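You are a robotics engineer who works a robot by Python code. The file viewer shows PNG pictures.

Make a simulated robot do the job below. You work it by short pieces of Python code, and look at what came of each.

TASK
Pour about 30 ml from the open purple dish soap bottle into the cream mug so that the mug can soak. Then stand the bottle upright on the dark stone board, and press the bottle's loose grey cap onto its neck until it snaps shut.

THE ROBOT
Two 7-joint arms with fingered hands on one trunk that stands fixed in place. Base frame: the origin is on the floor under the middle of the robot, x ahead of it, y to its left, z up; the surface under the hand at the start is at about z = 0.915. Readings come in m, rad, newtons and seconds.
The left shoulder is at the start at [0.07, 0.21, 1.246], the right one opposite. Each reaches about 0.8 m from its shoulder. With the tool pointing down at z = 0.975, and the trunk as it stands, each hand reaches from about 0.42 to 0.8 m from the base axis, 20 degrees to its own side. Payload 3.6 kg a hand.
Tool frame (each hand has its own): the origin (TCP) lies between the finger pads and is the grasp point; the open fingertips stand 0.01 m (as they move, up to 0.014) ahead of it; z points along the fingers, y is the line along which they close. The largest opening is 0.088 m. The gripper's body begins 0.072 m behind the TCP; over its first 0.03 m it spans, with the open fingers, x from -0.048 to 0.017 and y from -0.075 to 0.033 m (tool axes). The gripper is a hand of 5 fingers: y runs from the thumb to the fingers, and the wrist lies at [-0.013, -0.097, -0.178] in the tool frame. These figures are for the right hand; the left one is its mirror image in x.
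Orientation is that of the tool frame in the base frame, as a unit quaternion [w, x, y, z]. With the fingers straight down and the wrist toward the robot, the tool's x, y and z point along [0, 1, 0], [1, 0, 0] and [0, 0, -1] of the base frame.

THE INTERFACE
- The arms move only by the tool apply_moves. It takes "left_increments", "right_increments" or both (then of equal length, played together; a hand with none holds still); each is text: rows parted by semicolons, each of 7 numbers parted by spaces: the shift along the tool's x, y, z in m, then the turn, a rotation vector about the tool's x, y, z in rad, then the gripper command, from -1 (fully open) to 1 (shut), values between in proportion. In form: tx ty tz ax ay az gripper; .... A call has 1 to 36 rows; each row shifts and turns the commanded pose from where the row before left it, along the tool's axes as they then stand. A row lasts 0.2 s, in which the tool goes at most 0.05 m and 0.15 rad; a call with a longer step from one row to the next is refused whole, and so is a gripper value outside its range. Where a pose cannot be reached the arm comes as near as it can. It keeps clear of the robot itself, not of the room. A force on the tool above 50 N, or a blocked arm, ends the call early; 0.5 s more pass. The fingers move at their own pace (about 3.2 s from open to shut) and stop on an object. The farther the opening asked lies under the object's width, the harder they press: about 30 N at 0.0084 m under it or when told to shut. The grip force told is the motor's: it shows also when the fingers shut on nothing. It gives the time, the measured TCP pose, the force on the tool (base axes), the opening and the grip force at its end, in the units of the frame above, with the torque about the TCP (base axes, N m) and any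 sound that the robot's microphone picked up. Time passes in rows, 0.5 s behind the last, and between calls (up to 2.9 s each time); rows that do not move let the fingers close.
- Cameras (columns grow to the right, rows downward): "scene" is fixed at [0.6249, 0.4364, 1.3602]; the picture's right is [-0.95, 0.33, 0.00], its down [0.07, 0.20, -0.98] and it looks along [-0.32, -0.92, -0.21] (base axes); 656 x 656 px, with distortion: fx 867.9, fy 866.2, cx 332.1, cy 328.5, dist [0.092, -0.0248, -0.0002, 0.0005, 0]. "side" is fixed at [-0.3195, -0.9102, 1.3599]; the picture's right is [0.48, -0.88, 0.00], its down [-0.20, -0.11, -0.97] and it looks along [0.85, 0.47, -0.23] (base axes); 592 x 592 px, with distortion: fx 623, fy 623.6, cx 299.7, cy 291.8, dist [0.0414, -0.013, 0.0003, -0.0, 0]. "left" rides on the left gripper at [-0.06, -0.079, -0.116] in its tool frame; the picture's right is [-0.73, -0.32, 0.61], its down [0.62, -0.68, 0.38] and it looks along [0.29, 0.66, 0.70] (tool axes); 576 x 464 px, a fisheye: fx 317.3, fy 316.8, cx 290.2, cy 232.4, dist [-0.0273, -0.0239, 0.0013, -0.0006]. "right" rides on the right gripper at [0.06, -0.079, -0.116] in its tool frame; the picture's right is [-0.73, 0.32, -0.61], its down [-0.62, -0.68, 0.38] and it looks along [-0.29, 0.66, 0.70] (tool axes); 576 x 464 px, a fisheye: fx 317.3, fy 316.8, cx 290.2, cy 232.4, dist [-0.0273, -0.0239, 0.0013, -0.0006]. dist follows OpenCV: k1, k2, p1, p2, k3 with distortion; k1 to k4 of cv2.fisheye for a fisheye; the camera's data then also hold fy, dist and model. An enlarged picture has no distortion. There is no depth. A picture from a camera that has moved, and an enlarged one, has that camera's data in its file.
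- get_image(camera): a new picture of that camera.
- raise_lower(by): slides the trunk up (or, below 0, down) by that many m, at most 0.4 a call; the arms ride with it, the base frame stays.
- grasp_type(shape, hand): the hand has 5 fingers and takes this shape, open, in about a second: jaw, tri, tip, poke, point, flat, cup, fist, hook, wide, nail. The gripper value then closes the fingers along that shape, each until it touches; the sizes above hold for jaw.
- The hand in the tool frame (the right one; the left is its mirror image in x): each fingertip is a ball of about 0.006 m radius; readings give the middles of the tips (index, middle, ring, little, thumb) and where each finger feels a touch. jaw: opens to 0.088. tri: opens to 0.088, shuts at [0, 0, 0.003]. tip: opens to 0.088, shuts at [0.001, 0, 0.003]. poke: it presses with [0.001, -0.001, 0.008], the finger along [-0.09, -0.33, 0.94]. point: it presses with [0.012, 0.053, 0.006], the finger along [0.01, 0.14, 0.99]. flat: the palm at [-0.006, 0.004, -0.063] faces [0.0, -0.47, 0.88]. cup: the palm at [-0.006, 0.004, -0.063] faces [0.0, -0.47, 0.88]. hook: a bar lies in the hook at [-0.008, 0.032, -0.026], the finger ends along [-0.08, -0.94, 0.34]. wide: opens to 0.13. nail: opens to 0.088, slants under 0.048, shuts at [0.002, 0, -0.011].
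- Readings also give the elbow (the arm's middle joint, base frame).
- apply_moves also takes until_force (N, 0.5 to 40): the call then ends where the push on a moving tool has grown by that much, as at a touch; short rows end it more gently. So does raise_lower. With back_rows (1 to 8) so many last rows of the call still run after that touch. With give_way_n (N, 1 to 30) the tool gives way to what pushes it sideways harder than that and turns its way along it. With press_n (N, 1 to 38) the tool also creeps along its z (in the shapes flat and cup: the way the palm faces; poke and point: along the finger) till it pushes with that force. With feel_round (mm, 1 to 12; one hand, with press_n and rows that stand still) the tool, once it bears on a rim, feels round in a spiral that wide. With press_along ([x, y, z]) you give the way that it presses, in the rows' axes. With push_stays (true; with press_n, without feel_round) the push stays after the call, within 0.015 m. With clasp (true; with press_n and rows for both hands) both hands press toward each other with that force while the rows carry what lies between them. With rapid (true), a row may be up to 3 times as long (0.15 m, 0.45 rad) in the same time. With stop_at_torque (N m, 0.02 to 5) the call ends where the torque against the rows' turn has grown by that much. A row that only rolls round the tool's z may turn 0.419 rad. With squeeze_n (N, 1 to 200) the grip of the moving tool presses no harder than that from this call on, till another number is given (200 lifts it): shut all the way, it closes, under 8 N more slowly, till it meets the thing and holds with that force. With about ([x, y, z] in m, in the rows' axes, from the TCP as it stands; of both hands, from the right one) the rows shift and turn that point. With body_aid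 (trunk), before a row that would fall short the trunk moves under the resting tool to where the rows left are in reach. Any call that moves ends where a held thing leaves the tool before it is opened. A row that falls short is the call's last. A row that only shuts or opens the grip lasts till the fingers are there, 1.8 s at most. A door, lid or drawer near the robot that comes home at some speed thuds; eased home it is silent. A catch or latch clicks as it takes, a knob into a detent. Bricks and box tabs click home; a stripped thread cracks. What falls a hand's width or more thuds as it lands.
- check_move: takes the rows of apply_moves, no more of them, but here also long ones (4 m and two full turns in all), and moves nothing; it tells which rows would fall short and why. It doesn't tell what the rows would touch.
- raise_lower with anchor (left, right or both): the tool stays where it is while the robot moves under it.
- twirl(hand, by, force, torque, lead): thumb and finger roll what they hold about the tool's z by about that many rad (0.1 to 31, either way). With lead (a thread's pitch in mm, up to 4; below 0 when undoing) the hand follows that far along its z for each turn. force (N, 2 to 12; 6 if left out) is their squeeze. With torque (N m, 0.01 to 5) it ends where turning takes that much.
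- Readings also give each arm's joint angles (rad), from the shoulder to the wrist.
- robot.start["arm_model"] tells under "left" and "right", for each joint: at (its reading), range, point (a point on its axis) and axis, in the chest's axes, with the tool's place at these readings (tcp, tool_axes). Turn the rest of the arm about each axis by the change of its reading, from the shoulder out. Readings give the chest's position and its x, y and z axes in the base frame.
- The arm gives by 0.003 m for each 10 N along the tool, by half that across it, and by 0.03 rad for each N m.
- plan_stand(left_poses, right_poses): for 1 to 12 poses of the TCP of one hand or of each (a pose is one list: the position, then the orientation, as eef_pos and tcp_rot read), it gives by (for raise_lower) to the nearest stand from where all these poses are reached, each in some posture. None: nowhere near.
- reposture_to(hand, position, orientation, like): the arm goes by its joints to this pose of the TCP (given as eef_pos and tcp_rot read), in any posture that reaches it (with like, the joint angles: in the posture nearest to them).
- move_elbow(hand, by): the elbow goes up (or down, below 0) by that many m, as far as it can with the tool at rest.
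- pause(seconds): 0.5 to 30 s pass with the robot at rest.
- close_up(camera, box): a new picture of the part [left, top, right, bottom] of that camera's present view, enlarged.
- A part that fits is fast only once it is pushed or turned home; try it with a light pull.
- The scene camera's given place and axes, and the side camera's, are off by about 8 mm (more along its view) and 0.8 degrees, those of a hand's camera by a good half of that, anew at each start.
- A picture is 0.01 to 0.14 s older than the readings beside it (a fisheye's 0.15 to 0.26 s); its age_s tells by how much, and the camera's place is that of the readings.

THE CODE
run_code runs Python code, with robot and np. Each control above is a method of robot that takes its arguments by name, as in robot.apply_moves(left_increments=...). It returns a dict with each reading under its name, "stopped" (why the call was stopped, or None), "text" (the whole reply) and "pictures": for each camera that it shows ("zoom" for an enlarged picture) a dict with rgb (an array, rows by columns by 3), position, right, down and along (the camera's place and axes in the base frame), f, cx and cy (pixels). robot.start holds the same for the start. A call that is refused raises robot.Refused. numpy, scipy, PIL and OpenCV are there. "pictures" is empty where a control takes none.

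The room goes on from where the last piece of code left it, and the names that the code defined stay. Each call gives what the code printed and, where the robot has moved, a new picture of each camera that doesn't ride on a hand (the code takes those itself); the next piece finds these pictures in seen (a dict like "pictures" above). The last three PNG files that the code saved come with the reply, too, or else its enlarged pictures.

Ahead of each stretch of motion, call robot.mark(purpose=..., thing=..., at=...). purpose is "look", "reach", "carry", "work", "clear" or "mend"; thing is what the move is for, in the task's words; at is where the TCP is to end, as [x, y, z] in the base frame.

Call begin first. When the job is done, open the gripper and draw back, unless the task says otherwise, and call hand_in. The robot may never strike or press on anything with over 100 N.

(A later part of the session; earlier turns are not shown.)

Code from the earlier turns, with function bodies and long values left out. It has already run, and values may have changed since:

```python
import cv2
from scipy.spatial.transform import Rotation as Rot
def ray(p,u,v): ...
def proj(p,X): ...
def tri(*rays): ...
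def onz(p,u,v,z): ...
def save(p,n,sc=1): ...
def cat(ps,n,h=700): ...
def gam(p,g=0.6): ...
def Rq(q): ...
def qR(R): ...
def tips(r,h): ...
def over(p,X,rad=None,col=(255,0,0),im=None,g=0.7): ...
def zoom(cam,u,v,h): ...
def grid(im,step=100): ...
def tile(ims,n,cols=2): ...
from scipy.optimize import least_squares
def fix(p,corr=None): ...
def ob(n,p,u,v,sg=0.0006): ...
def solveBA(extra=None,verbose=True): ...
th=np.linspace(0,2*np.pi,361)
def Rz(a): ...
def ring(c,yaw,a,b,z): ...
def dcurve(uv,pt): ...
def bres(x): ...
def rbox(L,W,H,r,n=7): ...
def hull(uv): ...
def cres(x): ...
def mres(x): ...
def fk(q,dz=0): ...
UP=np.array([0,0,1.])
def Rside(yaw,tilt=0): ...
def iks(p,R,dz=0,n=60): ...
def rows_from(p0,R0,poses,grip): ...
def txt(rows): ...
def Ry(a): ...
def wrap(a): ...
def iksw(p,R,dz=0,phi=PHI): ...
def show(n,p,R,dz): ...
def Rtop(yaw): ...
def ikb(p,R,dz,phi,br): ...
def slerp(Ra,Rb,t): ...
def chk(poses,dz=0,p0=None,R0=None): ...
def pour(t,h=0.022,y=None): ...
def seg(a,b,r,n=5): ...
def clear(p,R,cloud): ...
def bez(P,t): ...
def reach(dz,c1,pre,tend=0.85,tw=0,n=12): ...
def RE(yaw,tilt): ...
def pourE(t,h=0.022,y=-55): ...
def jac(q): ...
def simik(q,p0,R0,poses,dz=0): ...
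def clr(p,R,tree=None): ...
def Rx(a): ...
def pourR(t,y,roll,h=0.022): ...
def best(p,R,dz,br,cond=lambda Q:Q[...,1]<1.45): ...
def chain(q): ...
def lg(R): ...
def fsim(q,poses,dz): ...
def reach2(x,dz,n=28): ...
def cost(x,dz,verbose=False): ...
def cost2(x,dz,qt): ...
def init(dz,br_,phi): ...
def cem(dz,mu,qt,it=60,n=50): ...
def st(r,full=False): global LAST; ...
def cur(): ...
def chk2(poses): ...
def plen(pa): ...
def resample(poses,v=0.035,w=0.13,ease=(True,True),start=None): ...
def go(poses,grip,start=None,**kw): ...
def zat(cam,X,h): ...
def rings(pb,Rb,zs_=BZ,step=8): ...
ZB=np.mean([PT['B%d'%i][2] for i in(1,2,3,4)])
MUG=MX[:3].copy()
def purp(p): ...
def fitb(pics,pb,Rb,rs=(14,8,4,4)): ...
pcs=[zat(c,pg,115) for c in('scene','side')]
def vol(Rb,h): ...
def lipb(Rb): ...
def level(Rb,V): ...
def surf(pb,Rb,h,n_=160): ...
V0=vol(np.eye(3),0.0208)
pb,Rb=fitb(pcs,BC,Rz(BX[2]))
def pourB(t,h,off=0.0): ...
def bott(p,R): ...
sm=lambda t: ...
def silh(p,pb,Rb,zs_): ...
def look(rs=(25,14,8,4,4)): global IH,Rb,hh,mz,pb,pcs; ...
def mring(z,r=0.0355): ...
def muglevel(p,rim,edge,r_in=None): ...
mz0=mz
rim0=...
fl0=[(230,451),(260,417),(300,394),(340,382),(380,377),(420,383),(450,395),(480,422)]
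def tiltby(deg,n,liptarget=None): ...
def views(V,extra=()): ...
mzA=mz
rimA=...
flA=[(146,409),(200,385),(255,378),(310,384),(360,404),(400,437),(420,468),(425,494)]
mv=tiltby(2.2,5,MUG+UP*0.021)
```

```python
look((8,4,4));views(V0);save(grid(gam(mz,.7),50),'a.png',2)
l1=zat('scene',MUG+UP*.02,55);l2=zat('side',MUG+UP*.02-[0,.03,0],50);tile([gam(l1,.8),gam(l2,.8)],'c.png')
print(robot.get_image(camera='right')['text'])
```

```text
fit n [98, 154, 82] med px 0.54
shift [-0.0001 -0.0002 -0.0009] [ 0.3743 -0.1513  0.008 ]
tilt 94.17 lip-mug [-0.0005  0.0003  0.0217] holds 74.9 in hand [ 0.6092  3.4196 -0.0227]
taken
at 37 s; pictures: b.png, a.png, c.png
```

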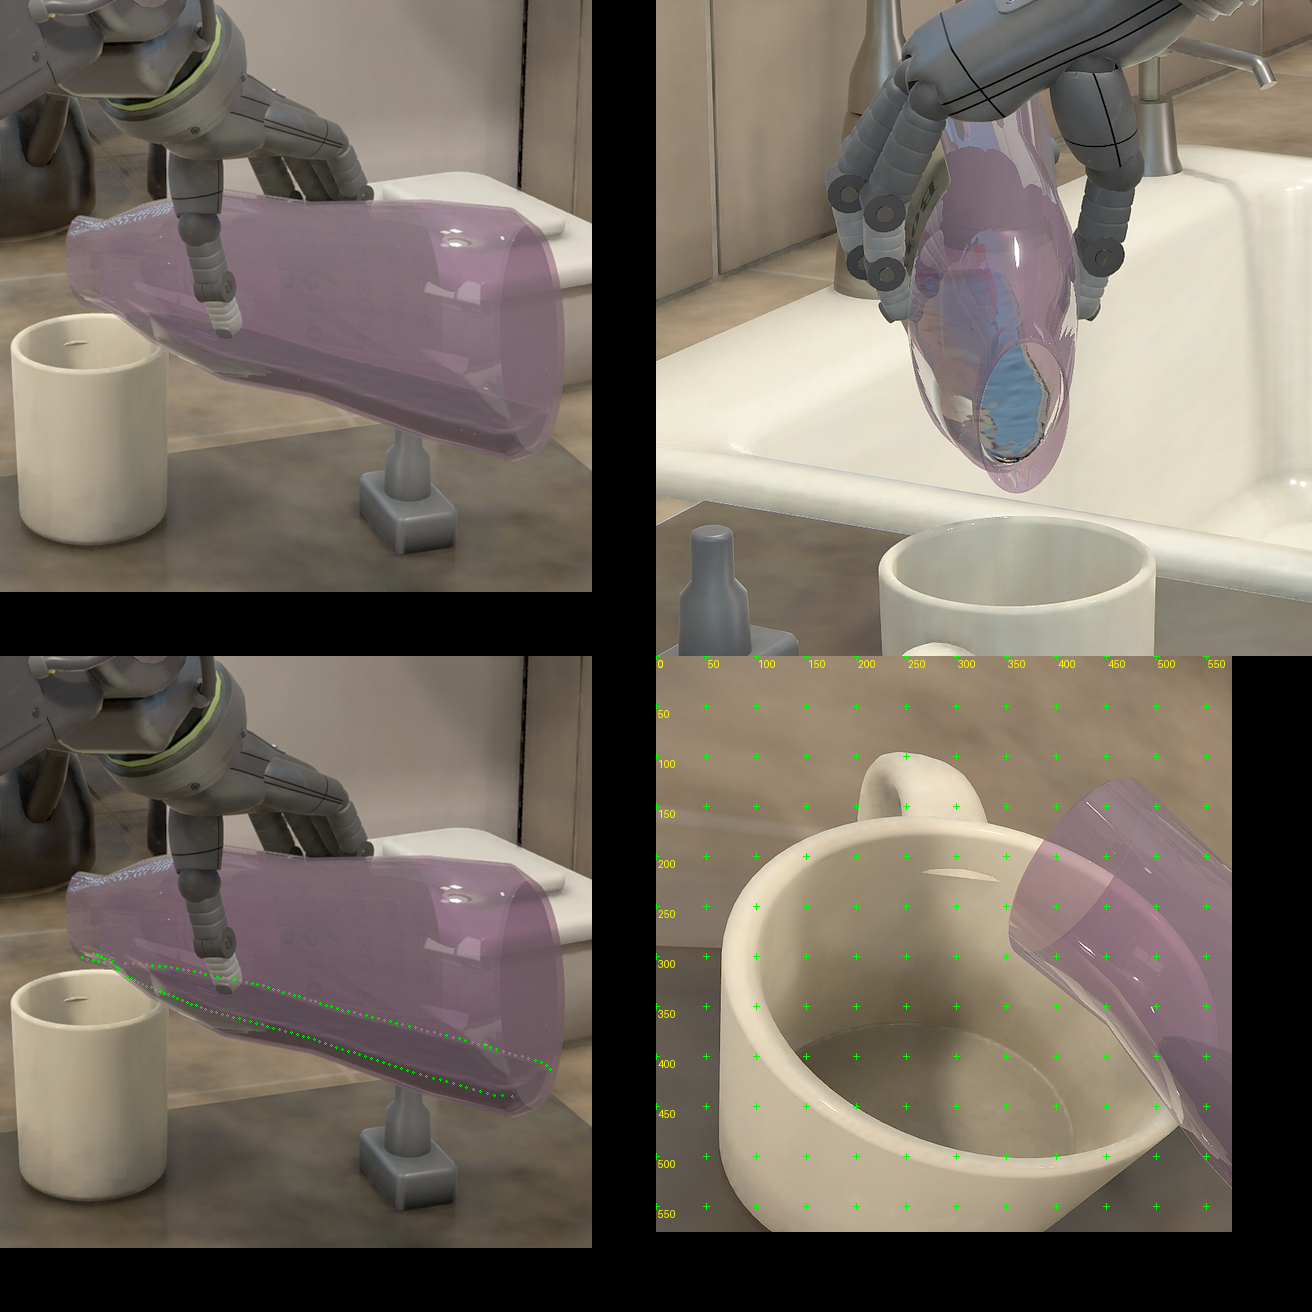

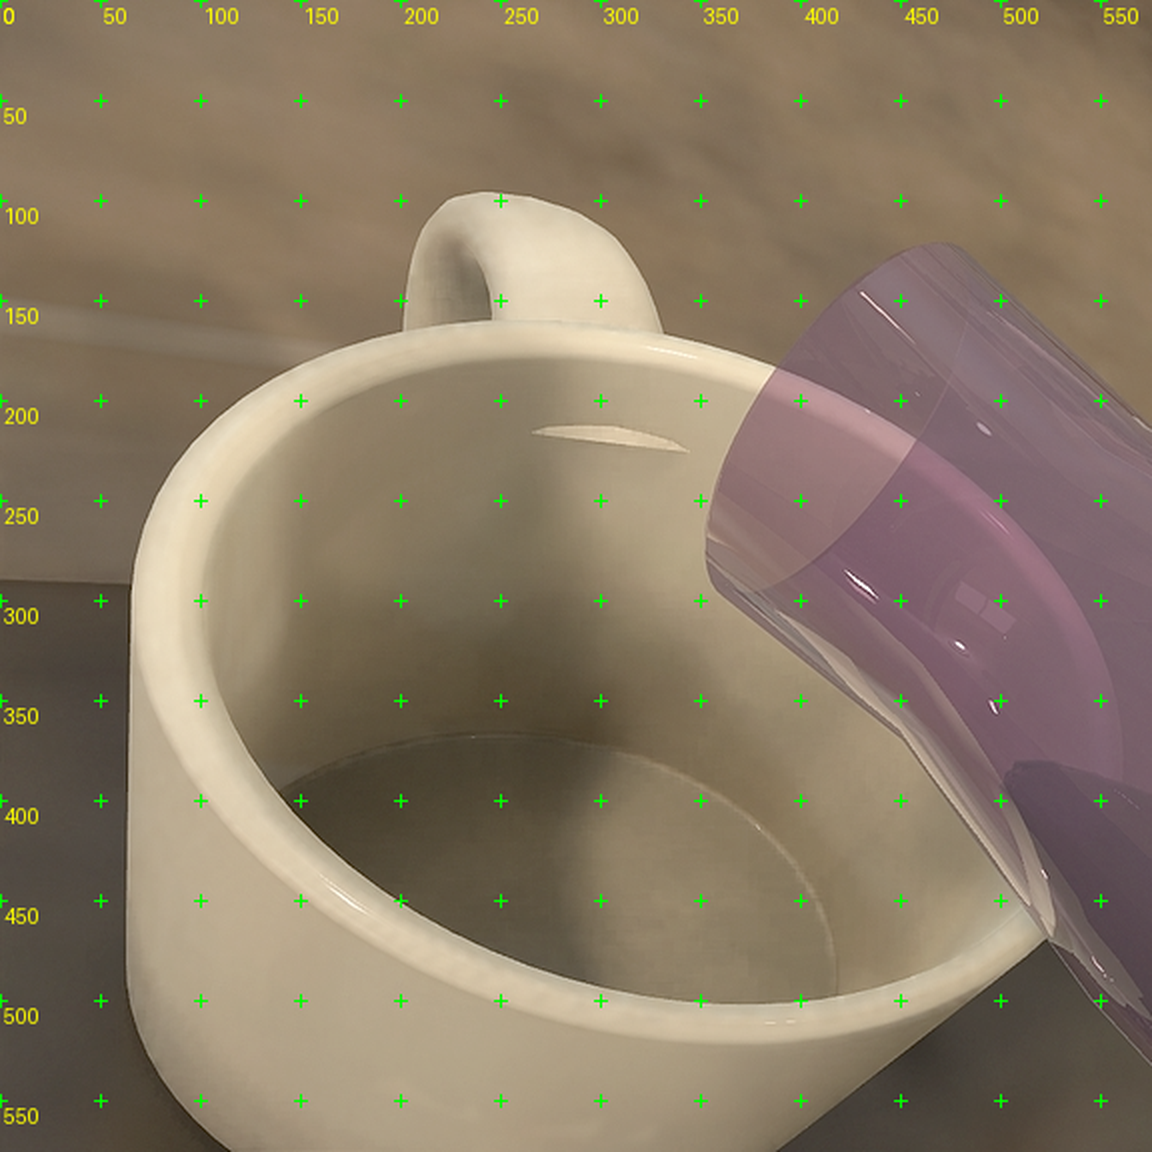

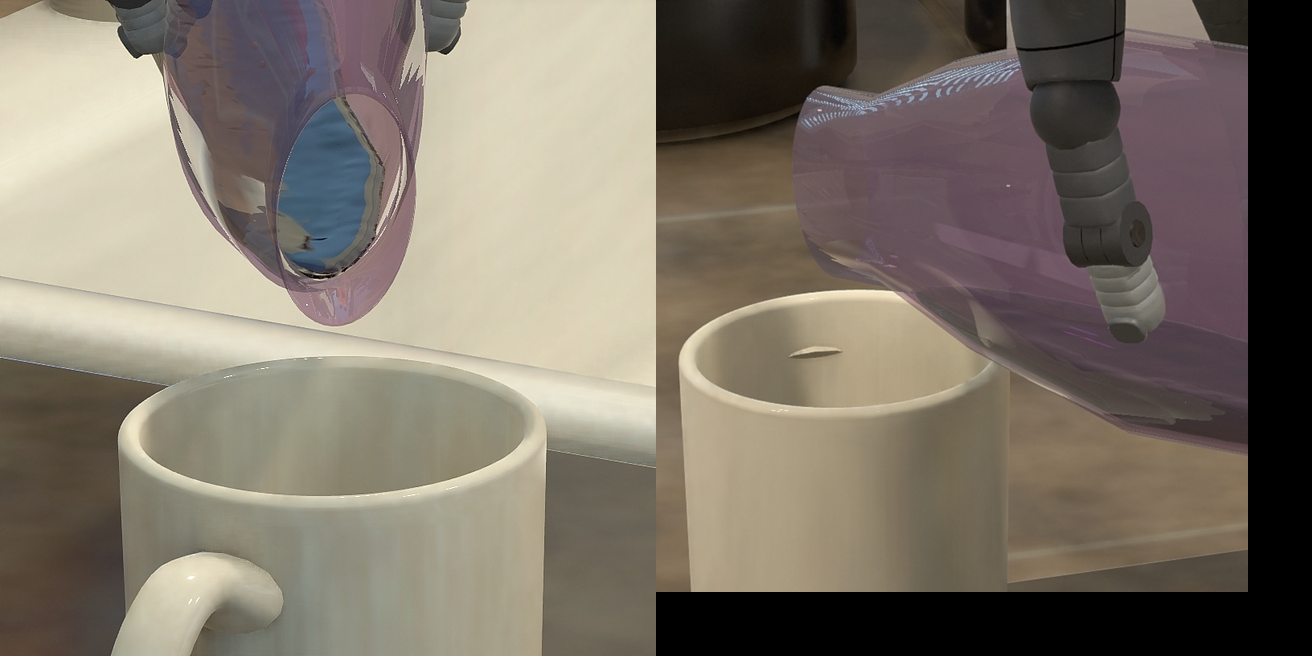

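```python
def enh(p,box=None,sc=3,lo=2,hi=98):
    a=p['rgb'].astype(float)
    if box: a=a[box[1]:box[3],box[0]:box[2]]
    a=np.log(a+5);l,h=np.percentile(a,[lo,hi]);a=np.clip((a-l)/(h-l),0,1)*255
    return cv2.resize(a.astype(np.uint8),None,fx=sc,fy=sc,interpolation=cv2.INTER_CUBIC)
def ovl(im,p,X,box,sc,col):
    im=im.copy()
    for u,v in (proj(fix(p),X)-box[:2]+.5)*sc: cv2.circle(im,(int(u),int(v)),1,col,-1)
    return im
bx=[60,270,580,470];im=enh(pcs[1],bx,3,2,85)
im2=ovl(ovl(im,pcs[1],surf(pb,Rb,level(Rb,V0),60),bx,3,(0,255,0)),pcs[1],surf(pb,Rb,level(Rb,60),60),bx,3,(255,255,0))
save(np.vstack([im,im2]),'a.png')
bx=[60,100,440,440];im=enh(hh,bx,3,2,85)
save(ovl(ovl(im,hh,surf(pb,Rb,level(Rb,V0),60),bx,3,(0,255,0)),hh,surf(pb,Rb,level(Rb,60),60),bx,3,(255,255,0)),'b.png')
bx=[320,100,576,576];im=enh(mz,bx,2,2,95)
a1=ovl(ovl(ovl(im,mz,surf(pb,Rb,level(Rb,V0),160),bx,2,(0,255,0)),mz,surf(pb,Rb,level(Rb,60),160),bx,2,(255,255,0)),mz,rings(pb,Rb),bx,2,(255,0,0))
bx=[120,60,592,500];im=enh(l2,bx,2,2,80)
a2=ovl(ovl(ovl(im,l2,surf(pb,Rb,level(Rb,V0),160),bx,2,(0,255,0)),l2,surf(pb,Rb,level(Rb,60),160),bx,2,(255,255,0)),l2,rings(pb,Rb),bx,2,(255,0,0))
cat([a1,a2],'c.png')
```

```text
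at 37 s; pictures: a.png, b.png, c.png
```

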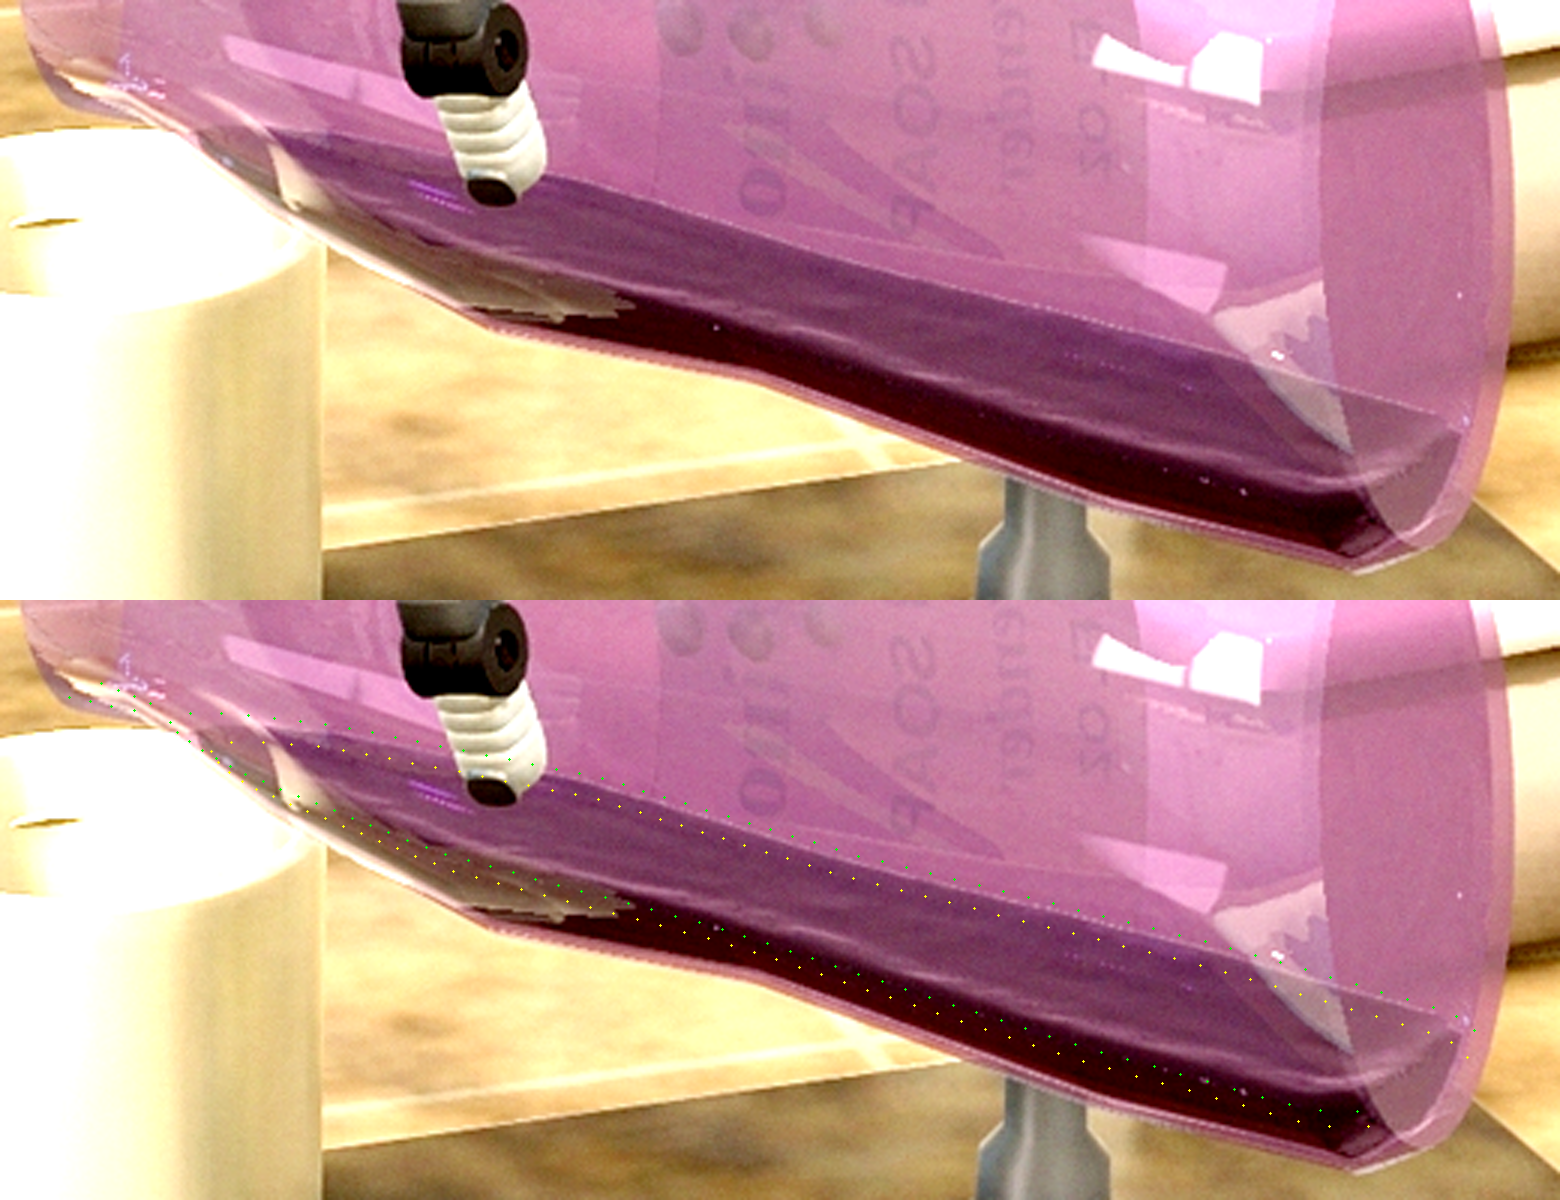

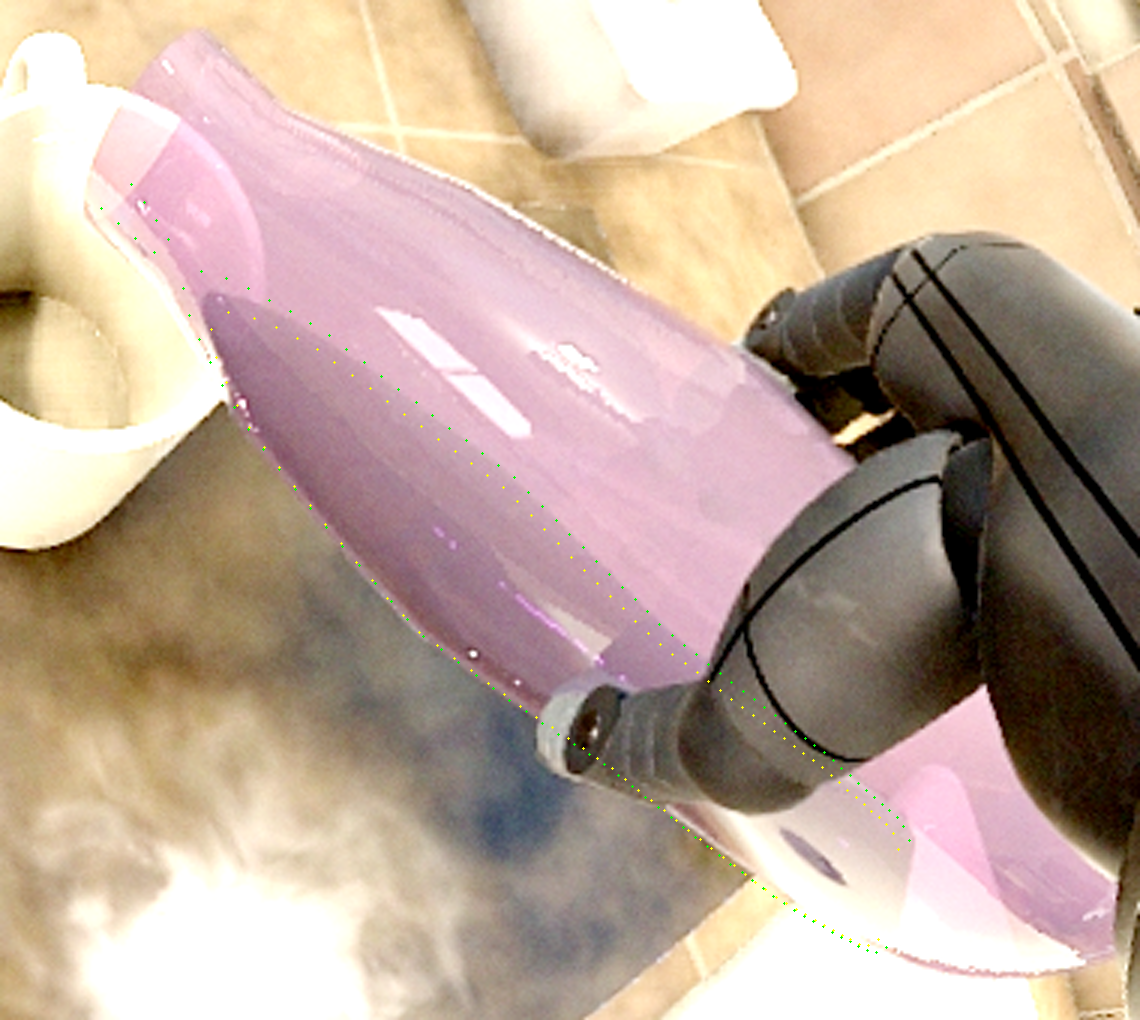

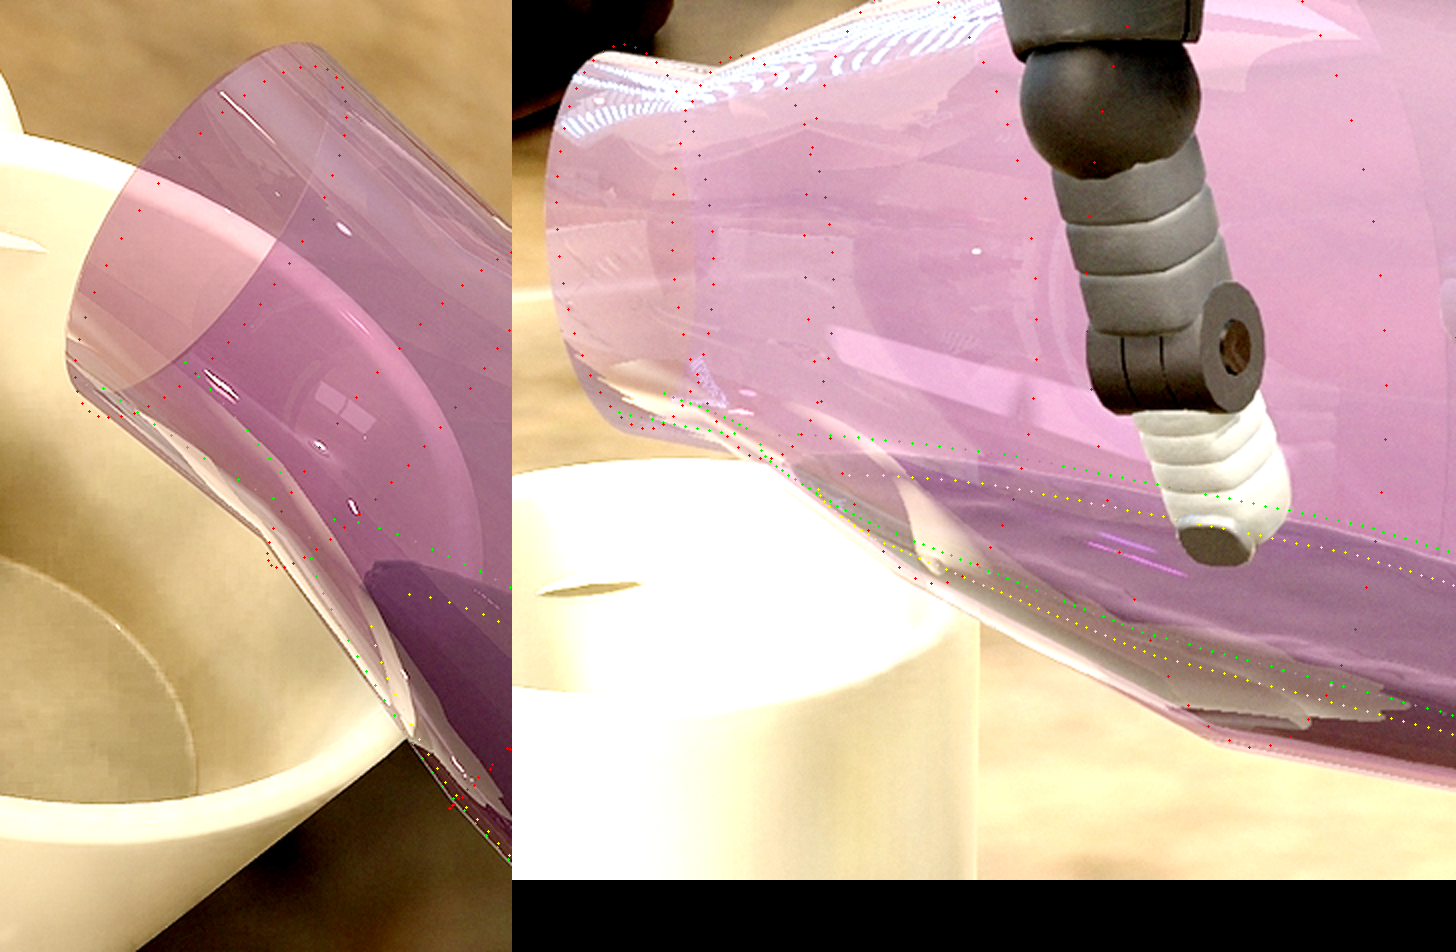

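```python
def step(deg,n=3,hold=3):
    mv=tiltby(deg,n)
    robot.mark(purpose='work',thing='pour soap into the cream mug',at=mv[-1][0].tolist())
    go(mv+[mv[-1]]*hold,1)
MB=[int(v) for v in proj(fix(hh),MUG+UP*.005)[0]]
step(1.1)
m1=zoom('right',*MB,62)
look((8,4,4));l1=zat('scene',MUG+UP*.02,55)
tile([grid(gam(m1),50),grid(gam(mz),50),gam(l1,.8),gam(pcs[1])],'a.png')
```

```text
stopped None
t: 39.1
right_eef_pos: [0.3643, -0.572, 1.08]
right_tcp_rot: [0.082, 0.753, 0.652, -0.036]
right_force: [-0.2, 0.4, -1.3]
right_mean force: [0.18, 0.2, -1.43]
right_wrist_torque: [0.05, 0.0, 0.02]
right_opening: 0.0389
right_gripper_force: 23.6
right_shape: jaw
right_fingertips: [[0.0048, 0.0287, 0.0036], [-0.0088, 0.0294, 0.0023], [-0.0227, 0.0284, 0.0002], [-0.0369, 0.0279, -0.0104], [-0.0006, -0.029, 0.0025]]
right_touch: [[0.0047, 0.0261, 0.003], [-0.0089, 0.0248, 0.0023], [-0.0237, 0.0249, -0.0003], [-0.0367, 0.0252, -0.0095], [-0.0002, -0.0261, 0.002]]
right_joint angles: [-0.838, 1.002, 1.011, 1.962, 1.082, -1.066, 0.012]
right_elbow: [-0.0263, -0.4825, 1.1992]
right joints allow a turn about the tool's z of: [0.873, -1.222]
trunk travel left (down, up): [-0.841, 0.099]
chest position: [0.0013, -0.0032, 1.3051]
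chest axes: [[1.0, 0.0, -0.0016], [0.0, 1.0, 0.002], [0.0016, -0.002, 1.0]]
err [-0.     -0.0003 -0.0006] [-0.3635  0.0794  0.0136]
fit n [100, 153, 80] med px 0.81
shift [ 0.0029 -0.0006  0.0021] [-0.485   0.5516  1.2077]
tilt 96.21 lip-mug [-0.0032 -0.0003  0.0201] holds 38.0 in hand [ 0.9204  2.9507 -1.3196]
at 43 s; pictures: scene, side, a.png
```

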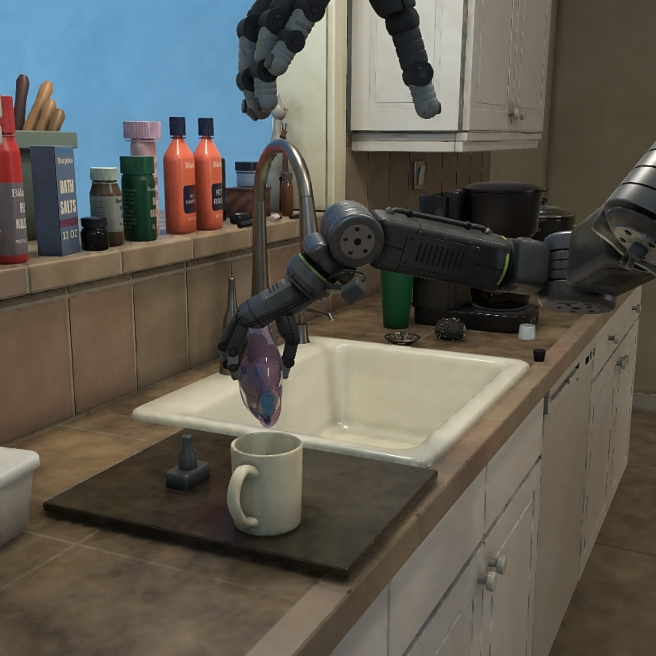

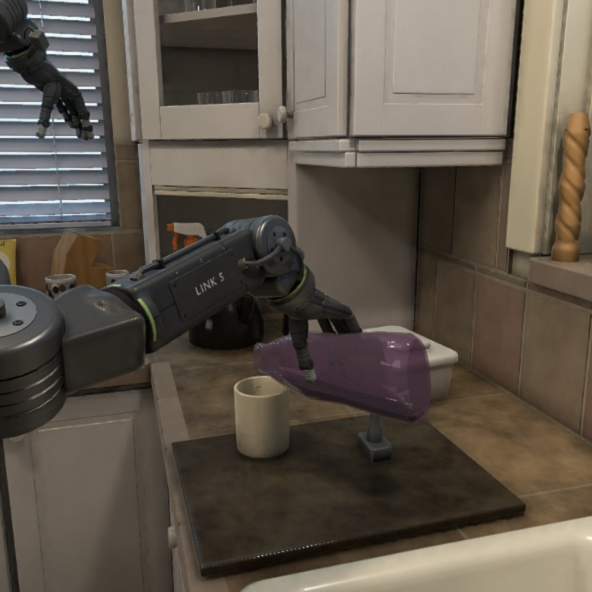

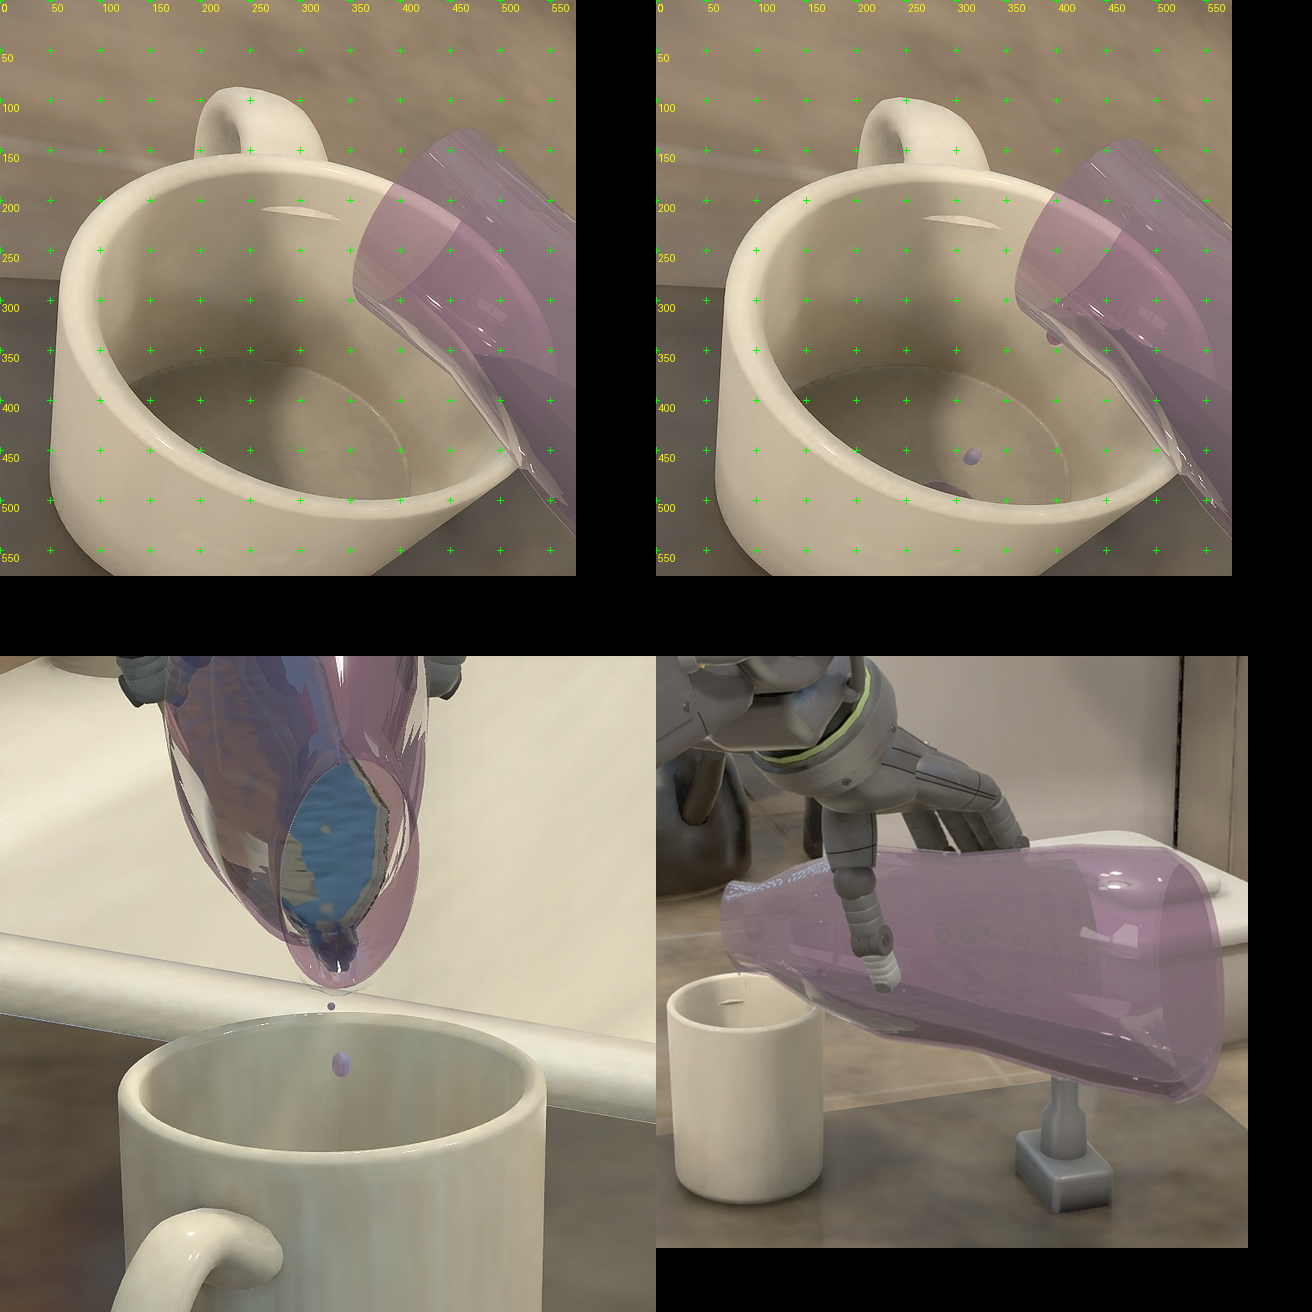

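```python
step(0.8)
ms=[zoom('right',*MB,62)]
r=robot.pause(seconds=1.5);print(r['t'],r['right_mean force'])
ms.append(zoom('right',*MB,62));l1=zoom('scene',266,430,55);l2=zoom('side',340,385,105)
tile([grid(gam(m),50) for m in ms]+[gam(l1,.8),gam(l2)],'a.png')
```

```text
stopped None
t: 44.8
right_eef_pos: [0.364, -0.5716, 1.0818]
right_tcp_rot: [0.088, 0.752, 0.652, -0.04]
right_force: [-0.7, 0.1, -1.3]
right_mean force: [0.0, 0.4, -1.27]
right_wrist_torque: [0.05, -0.03, 0.03]
right_opening: 0.0389
right_gripper_force: 24.3
right_shape: jaw
right_fingertips: [[0.0044, 0.0277, 0.0027], [-0.0088, 0.0294, 0.0023], [-0.0227, 0.0284, 0.0002], [-0.0369, 0.0279, -0.0104], [-0.0006, -0.029, 0.0025]]
right_touch: [[0.0057, 0.0251, 0.0041], [-0.0088, 0.0254, 0.0027], [-0.0225, 0.0257, 0.0003], [-0.0357, 0.0243, -0.0097], [-0.0001, -0.0255, 0.0023]]
right_joint angles: [-0.838, 1.004, 1.012, 1.976, 1.063, -1.072, 0.023]
right_elbow: [-0.0263, -0.4825, 1.1992]
right joints allow a turn about the tool's z of: [0.873, -1.222]
trunk travel left (down, up): [-0.841, 0.099]
chest position: [0.0013, -0.0031, 1.3051]
chest axes: [[1.0, 0.0, -0.0016], [0.0, 1.0, 0.002], [0.0016, -0.002, 1.0]]
err [-0.0004 -0.0001  0.0002] [-0.035  -0.2193  0.0634]
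47.2 [-0.2, 0.1, -1.32]
at 49 s; pictures: scene, side, a.png
```

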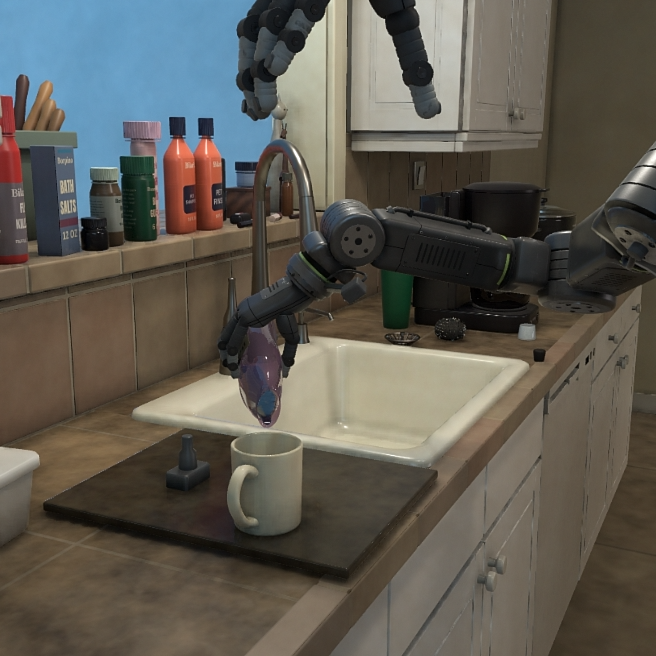

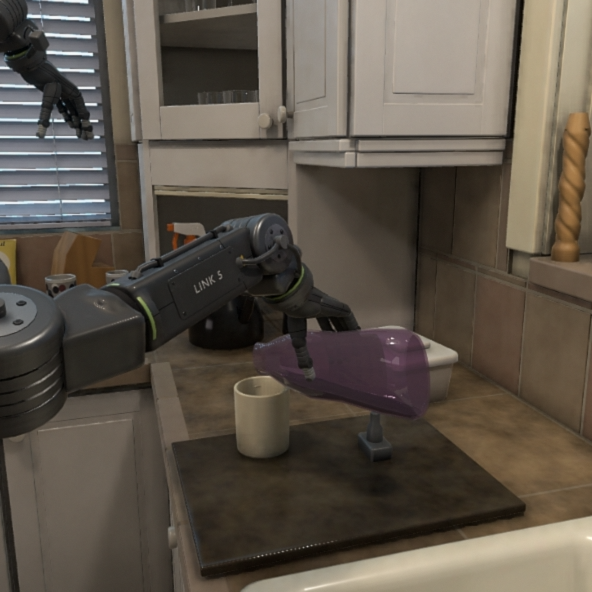

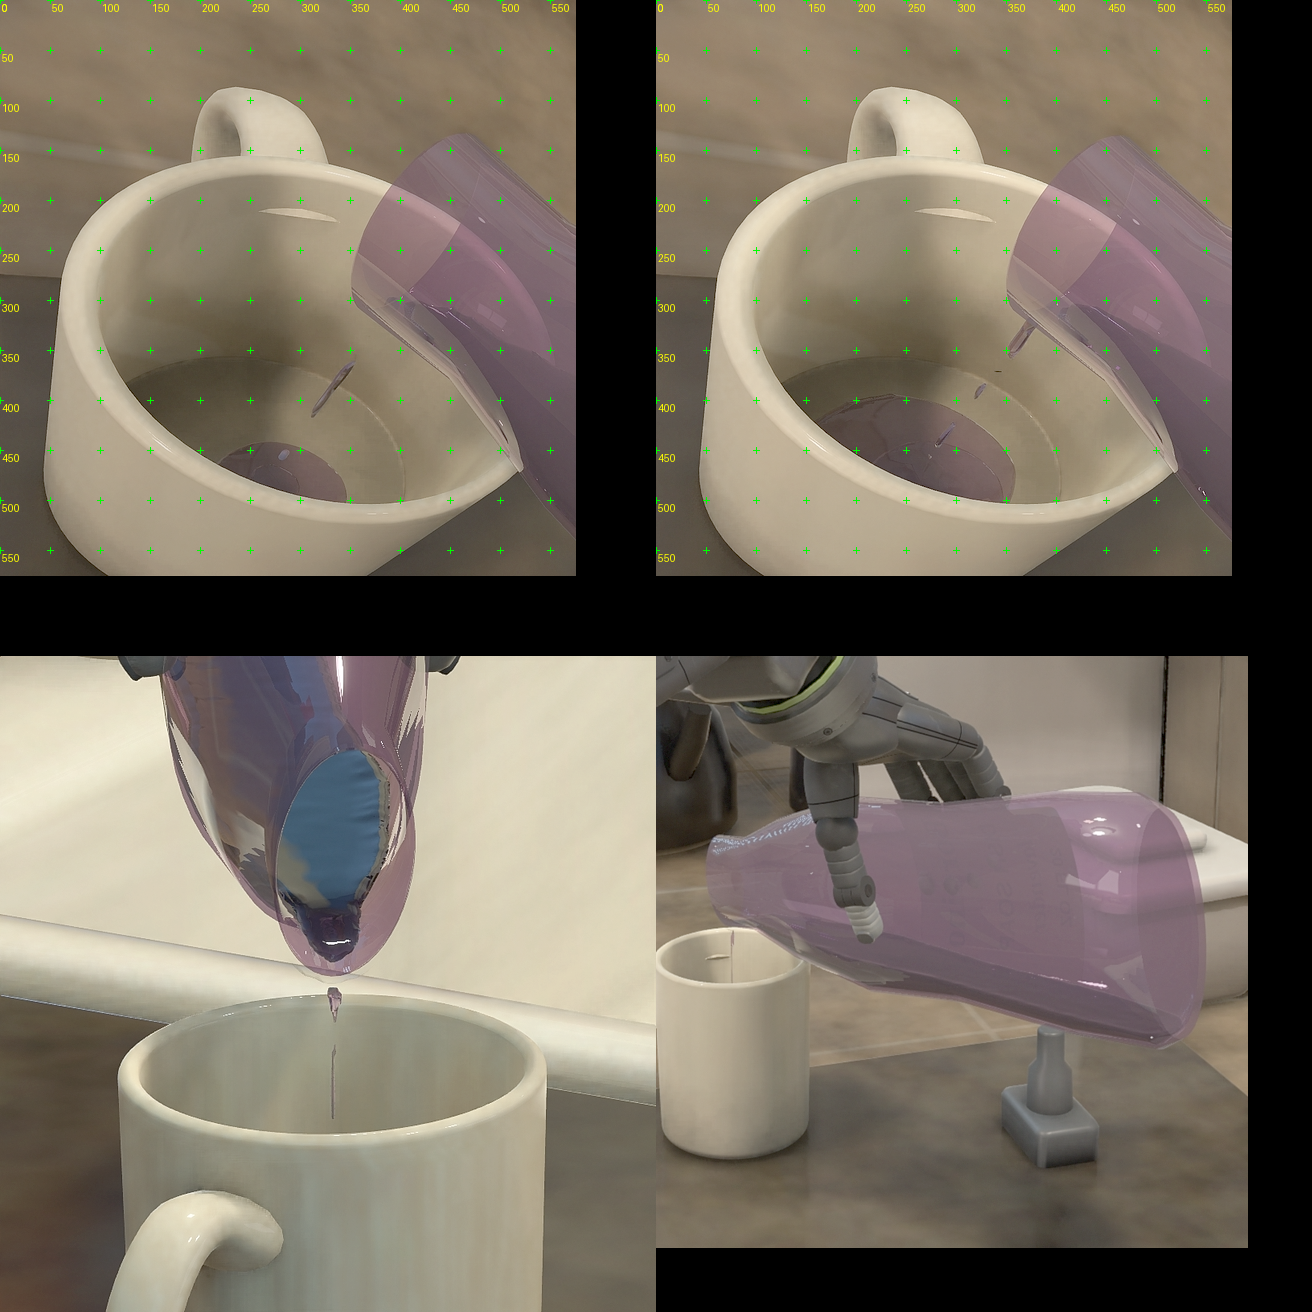

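```python
def samp(p,X):
    c=(X-p['position'])@np.array([p['right'],p['down'],p['along']]).T
    return cv2.remap(p['rgb'],(c[...,0]/c[...,2]*p['f']+p['cx']).astype(np.float32),(c[...,1]/c[...,2]*p['f']+p['cy']).astype(np.float32),cv2.INTER_CUBIC)
gx,gy=np.meshgrid(np.arange(-250,251)*.0002,np.arange(-250,251)*.0002)
RP=np.dstack([gx+MUG[0],gy+MUG[1],0*gx+MUG[2]-.001]);rr_=np.hypot(gx,gy);an=np.degrees(np.arctan2(gy,gx))%360
MASK=((rr_>.031)&(rr_<.046)&(an>45)&(an<255)).astype(np.uint8)
def rect(p): return cv2.GaussianBlur(np.log(samp(p,RP).astype(np.float32).mean(2)+8),(0,0),1.5)
def rotcam(p,A,B):
    a=A-p['position'];b=B-p['position'];Q=Rot.from_rotvec(np.cross(a/np.linalg.norm(a),b/np.linalg.norm(b))).as_matrix();q=dict(p)
    for k in('right','down','along'): q[k]=Q@p[k]
    return q
pA=fix(mzA);W=np.array([onz(pA,u,v,MUG[2]-.001) for u,v in rimA]);c_=least_squares(lambda x:np.hypot(W[:,0]-x[0],W[:,1]-x[1])-x[2],[MUG[0],MUG[1],.035]).x
pA=rotcam(pA,np.r_[c_[:2],MUG[2]-.001],MUG-UP*.001);REF=rect(pA)
def reg(p):
    p=fix(p);w=np.eye(2,3,dtype=np.float32);cc,w=cv2.findTransformECC(REF,rect(p),w,cv2.MOTION_TRANSLATION,(3,100,1e-6),MASK,5)
    return rotcam(p,MUG-UP*.001+[w[0,2]*.0002,w[1,2]*.0002,0],MUG-UP*.001),cc
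AZ,HZ=np.meshgrid(np.radians(np.linspace(120,-30,450)),np.arange(100,-10,-.2)/1000)
WALL=np.dstack([MUG[0]+.035*np.cos(AZ),MUG[1]+.035*np.sin(AZ),ZB+HZ])
def unroll(p):
    q,cc=reg(p);im=gam(samp(q,WALL),.6);im=np.vstack([im[40:130],cv2.resize(im[375:525],None,fx=1,fy=3,interpolation=cv2.INTER_CUBIC)]).copy()
    for z in range(-4,25,2):
        y=90+int((25-z)*15)
        for x in range(0,450,50): cv2.line(im,(x,y),(x+5,y),(0,255,0))
        cv2.putText(im,str(z),(8,y+4),0,.4,(255,255,0))
    return im
u0=[unroll(m) for m in(mzA,m1,ms[1])]
step(1.0)
ms=[zoom('right',*MB,55)]
r=robot.pause(seconds=1.0);print(r['t'],r['right_mean force'])
ms.append(zoom('right',*MB,55))
tile(u0+[unroll(m) for m in ms],'b.png',5)
tile([grid(gam(m),50) for m in ms],'a.png')
```

```text
stopped None
t: 50.5
right_eef_pos: [0.364, -0.5717, 1.0838]
right_tcp_rot: [0.094, 0.752, 0.651, -0.046]
right_force: [0.6, 0.7, -1.0]
right_mean force: [-0.18, 0.24, -1.1]
right_wrist_torque: [0.02, 0.0, 0.0]
right_opening: 0.0389
right_gripper_force: 24.1
right_shape: jaw
right_fingertips: [[0.0044, 0.0277, 0.0027], [-0.0088, 0.0294, 0.0023], [-0.0227, 0.0284, 0.0002], [-0.0369, 0.0279, -0.0104], [-0.0006, -0.029, 0.0025]]
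right_touch: [[0.0056, 0.0248, 0.0039], [-0.0088, 0.0249, 0.0028], [-0.0228, 0.0249, 0.0], [-0.0359, 0.0249, -0.0082], [0.0005, -0.0258, 0.0017]]
right_joint angles: [-0.84, 1.002, 1.012, 1.988, 1.042, -1.073, 0.031]
right_elbow: [-0.0263, -0.4825, 1.1992]
right joints allow a turn about the tool's z of: [0.873, -1.222]
trunk travel left (down, up): [-0.841, 0.099]
chest position: [0.0013, -0.0031, 1.3051]
chest axes: [[1.0, 0.0, -0.0016], [0.0, 1.0, 0.0019], [0.0016, -0.0019, 1.0]]
err [-0.0001 -0.0007  0.0001] [ 0.0186 -0.0933 -0.1184]
51.5 [0.0, 0.04, -1.33]
at 51 s; pictures: scene, side, a.png
```

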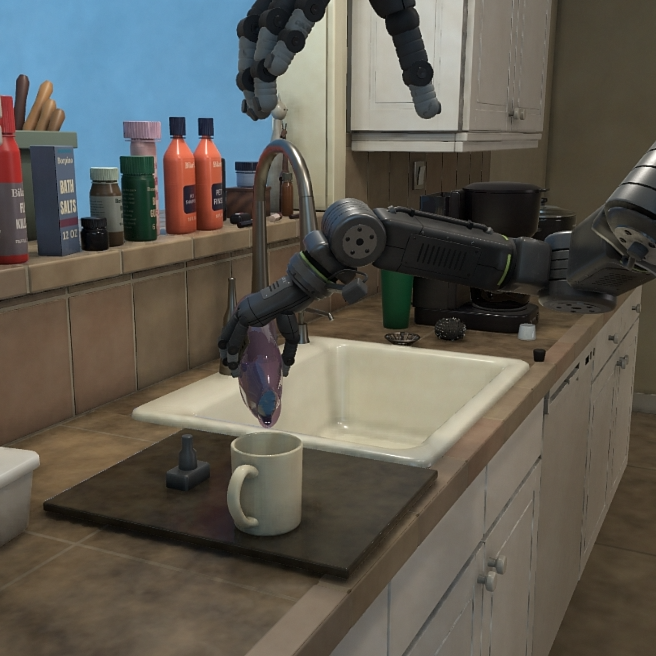

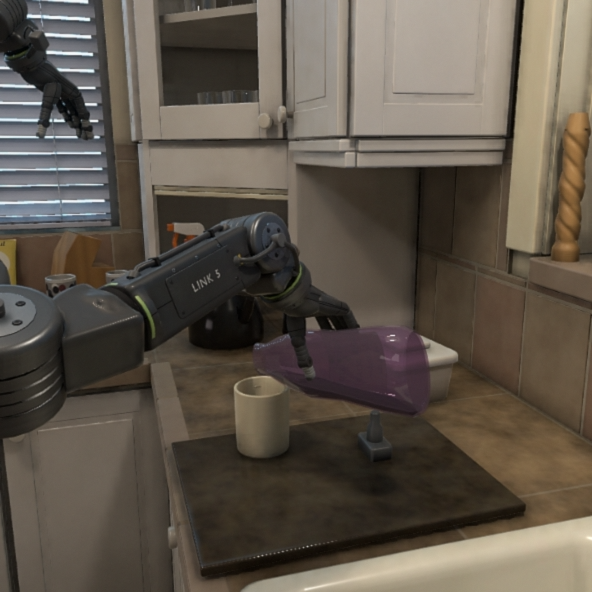

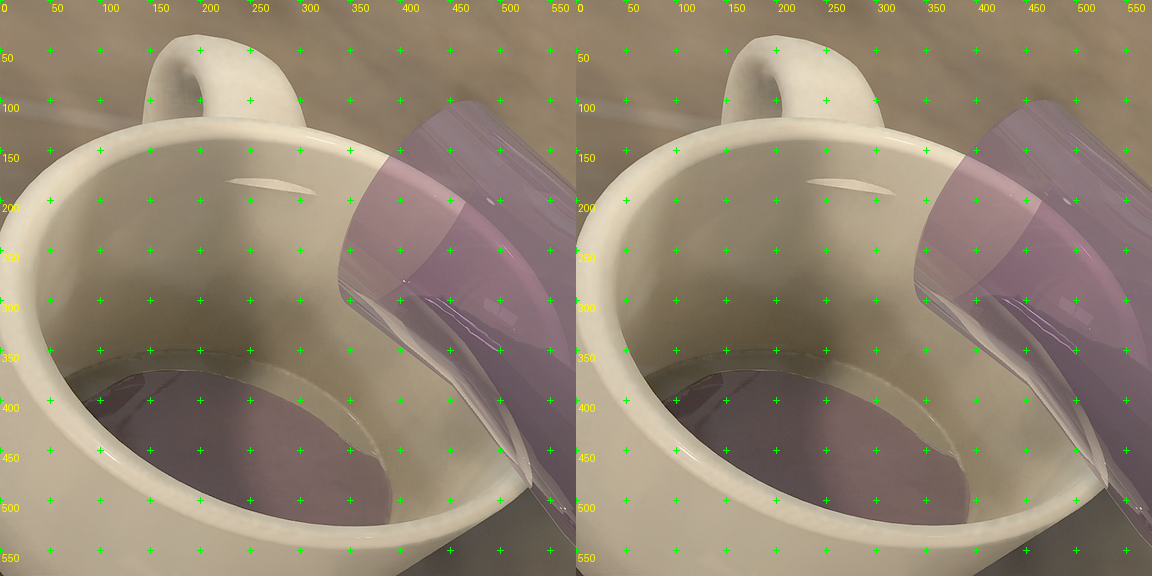

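```python
look((10,6,4,4));l1=zoom('scene',266,430,55);l2=zoom('side',290,375,50)
def poolview(Va,Vb,n='a.png'):
    bx=[50,260,570,470];im=enh(pcs[1],bx,3,2,85)
    im2=ovl(ovl(im,pcs[1],surf(pb,Rb,level(Rb,Va),80),bx,3,(0,255,0)),pcs[1],surf(pb,Rb,level(Rb,Vb),80),bx,3,(255,255,0))
    save(np.vstack([im,im2]),n)
poolview(75,50)
tile([gam(l1,.8),gam(l2,.8)],'c.png')
tile(u0+[unroll(mz)],'d.png',4)
```

```text
fit n [96, 144, 79] med px 0.52
shift [-0.0017  0.0009 -0.0001] [-0.4049 -0.1753 -0.8062]
tilt 98.35 lip-mug [-0.0016 -0.0012  0.0189] holds 13.1 in hand [ 0.829   2.5143 -0.5158]
at 51 s; pictures: a.png, c.png, d.png
```

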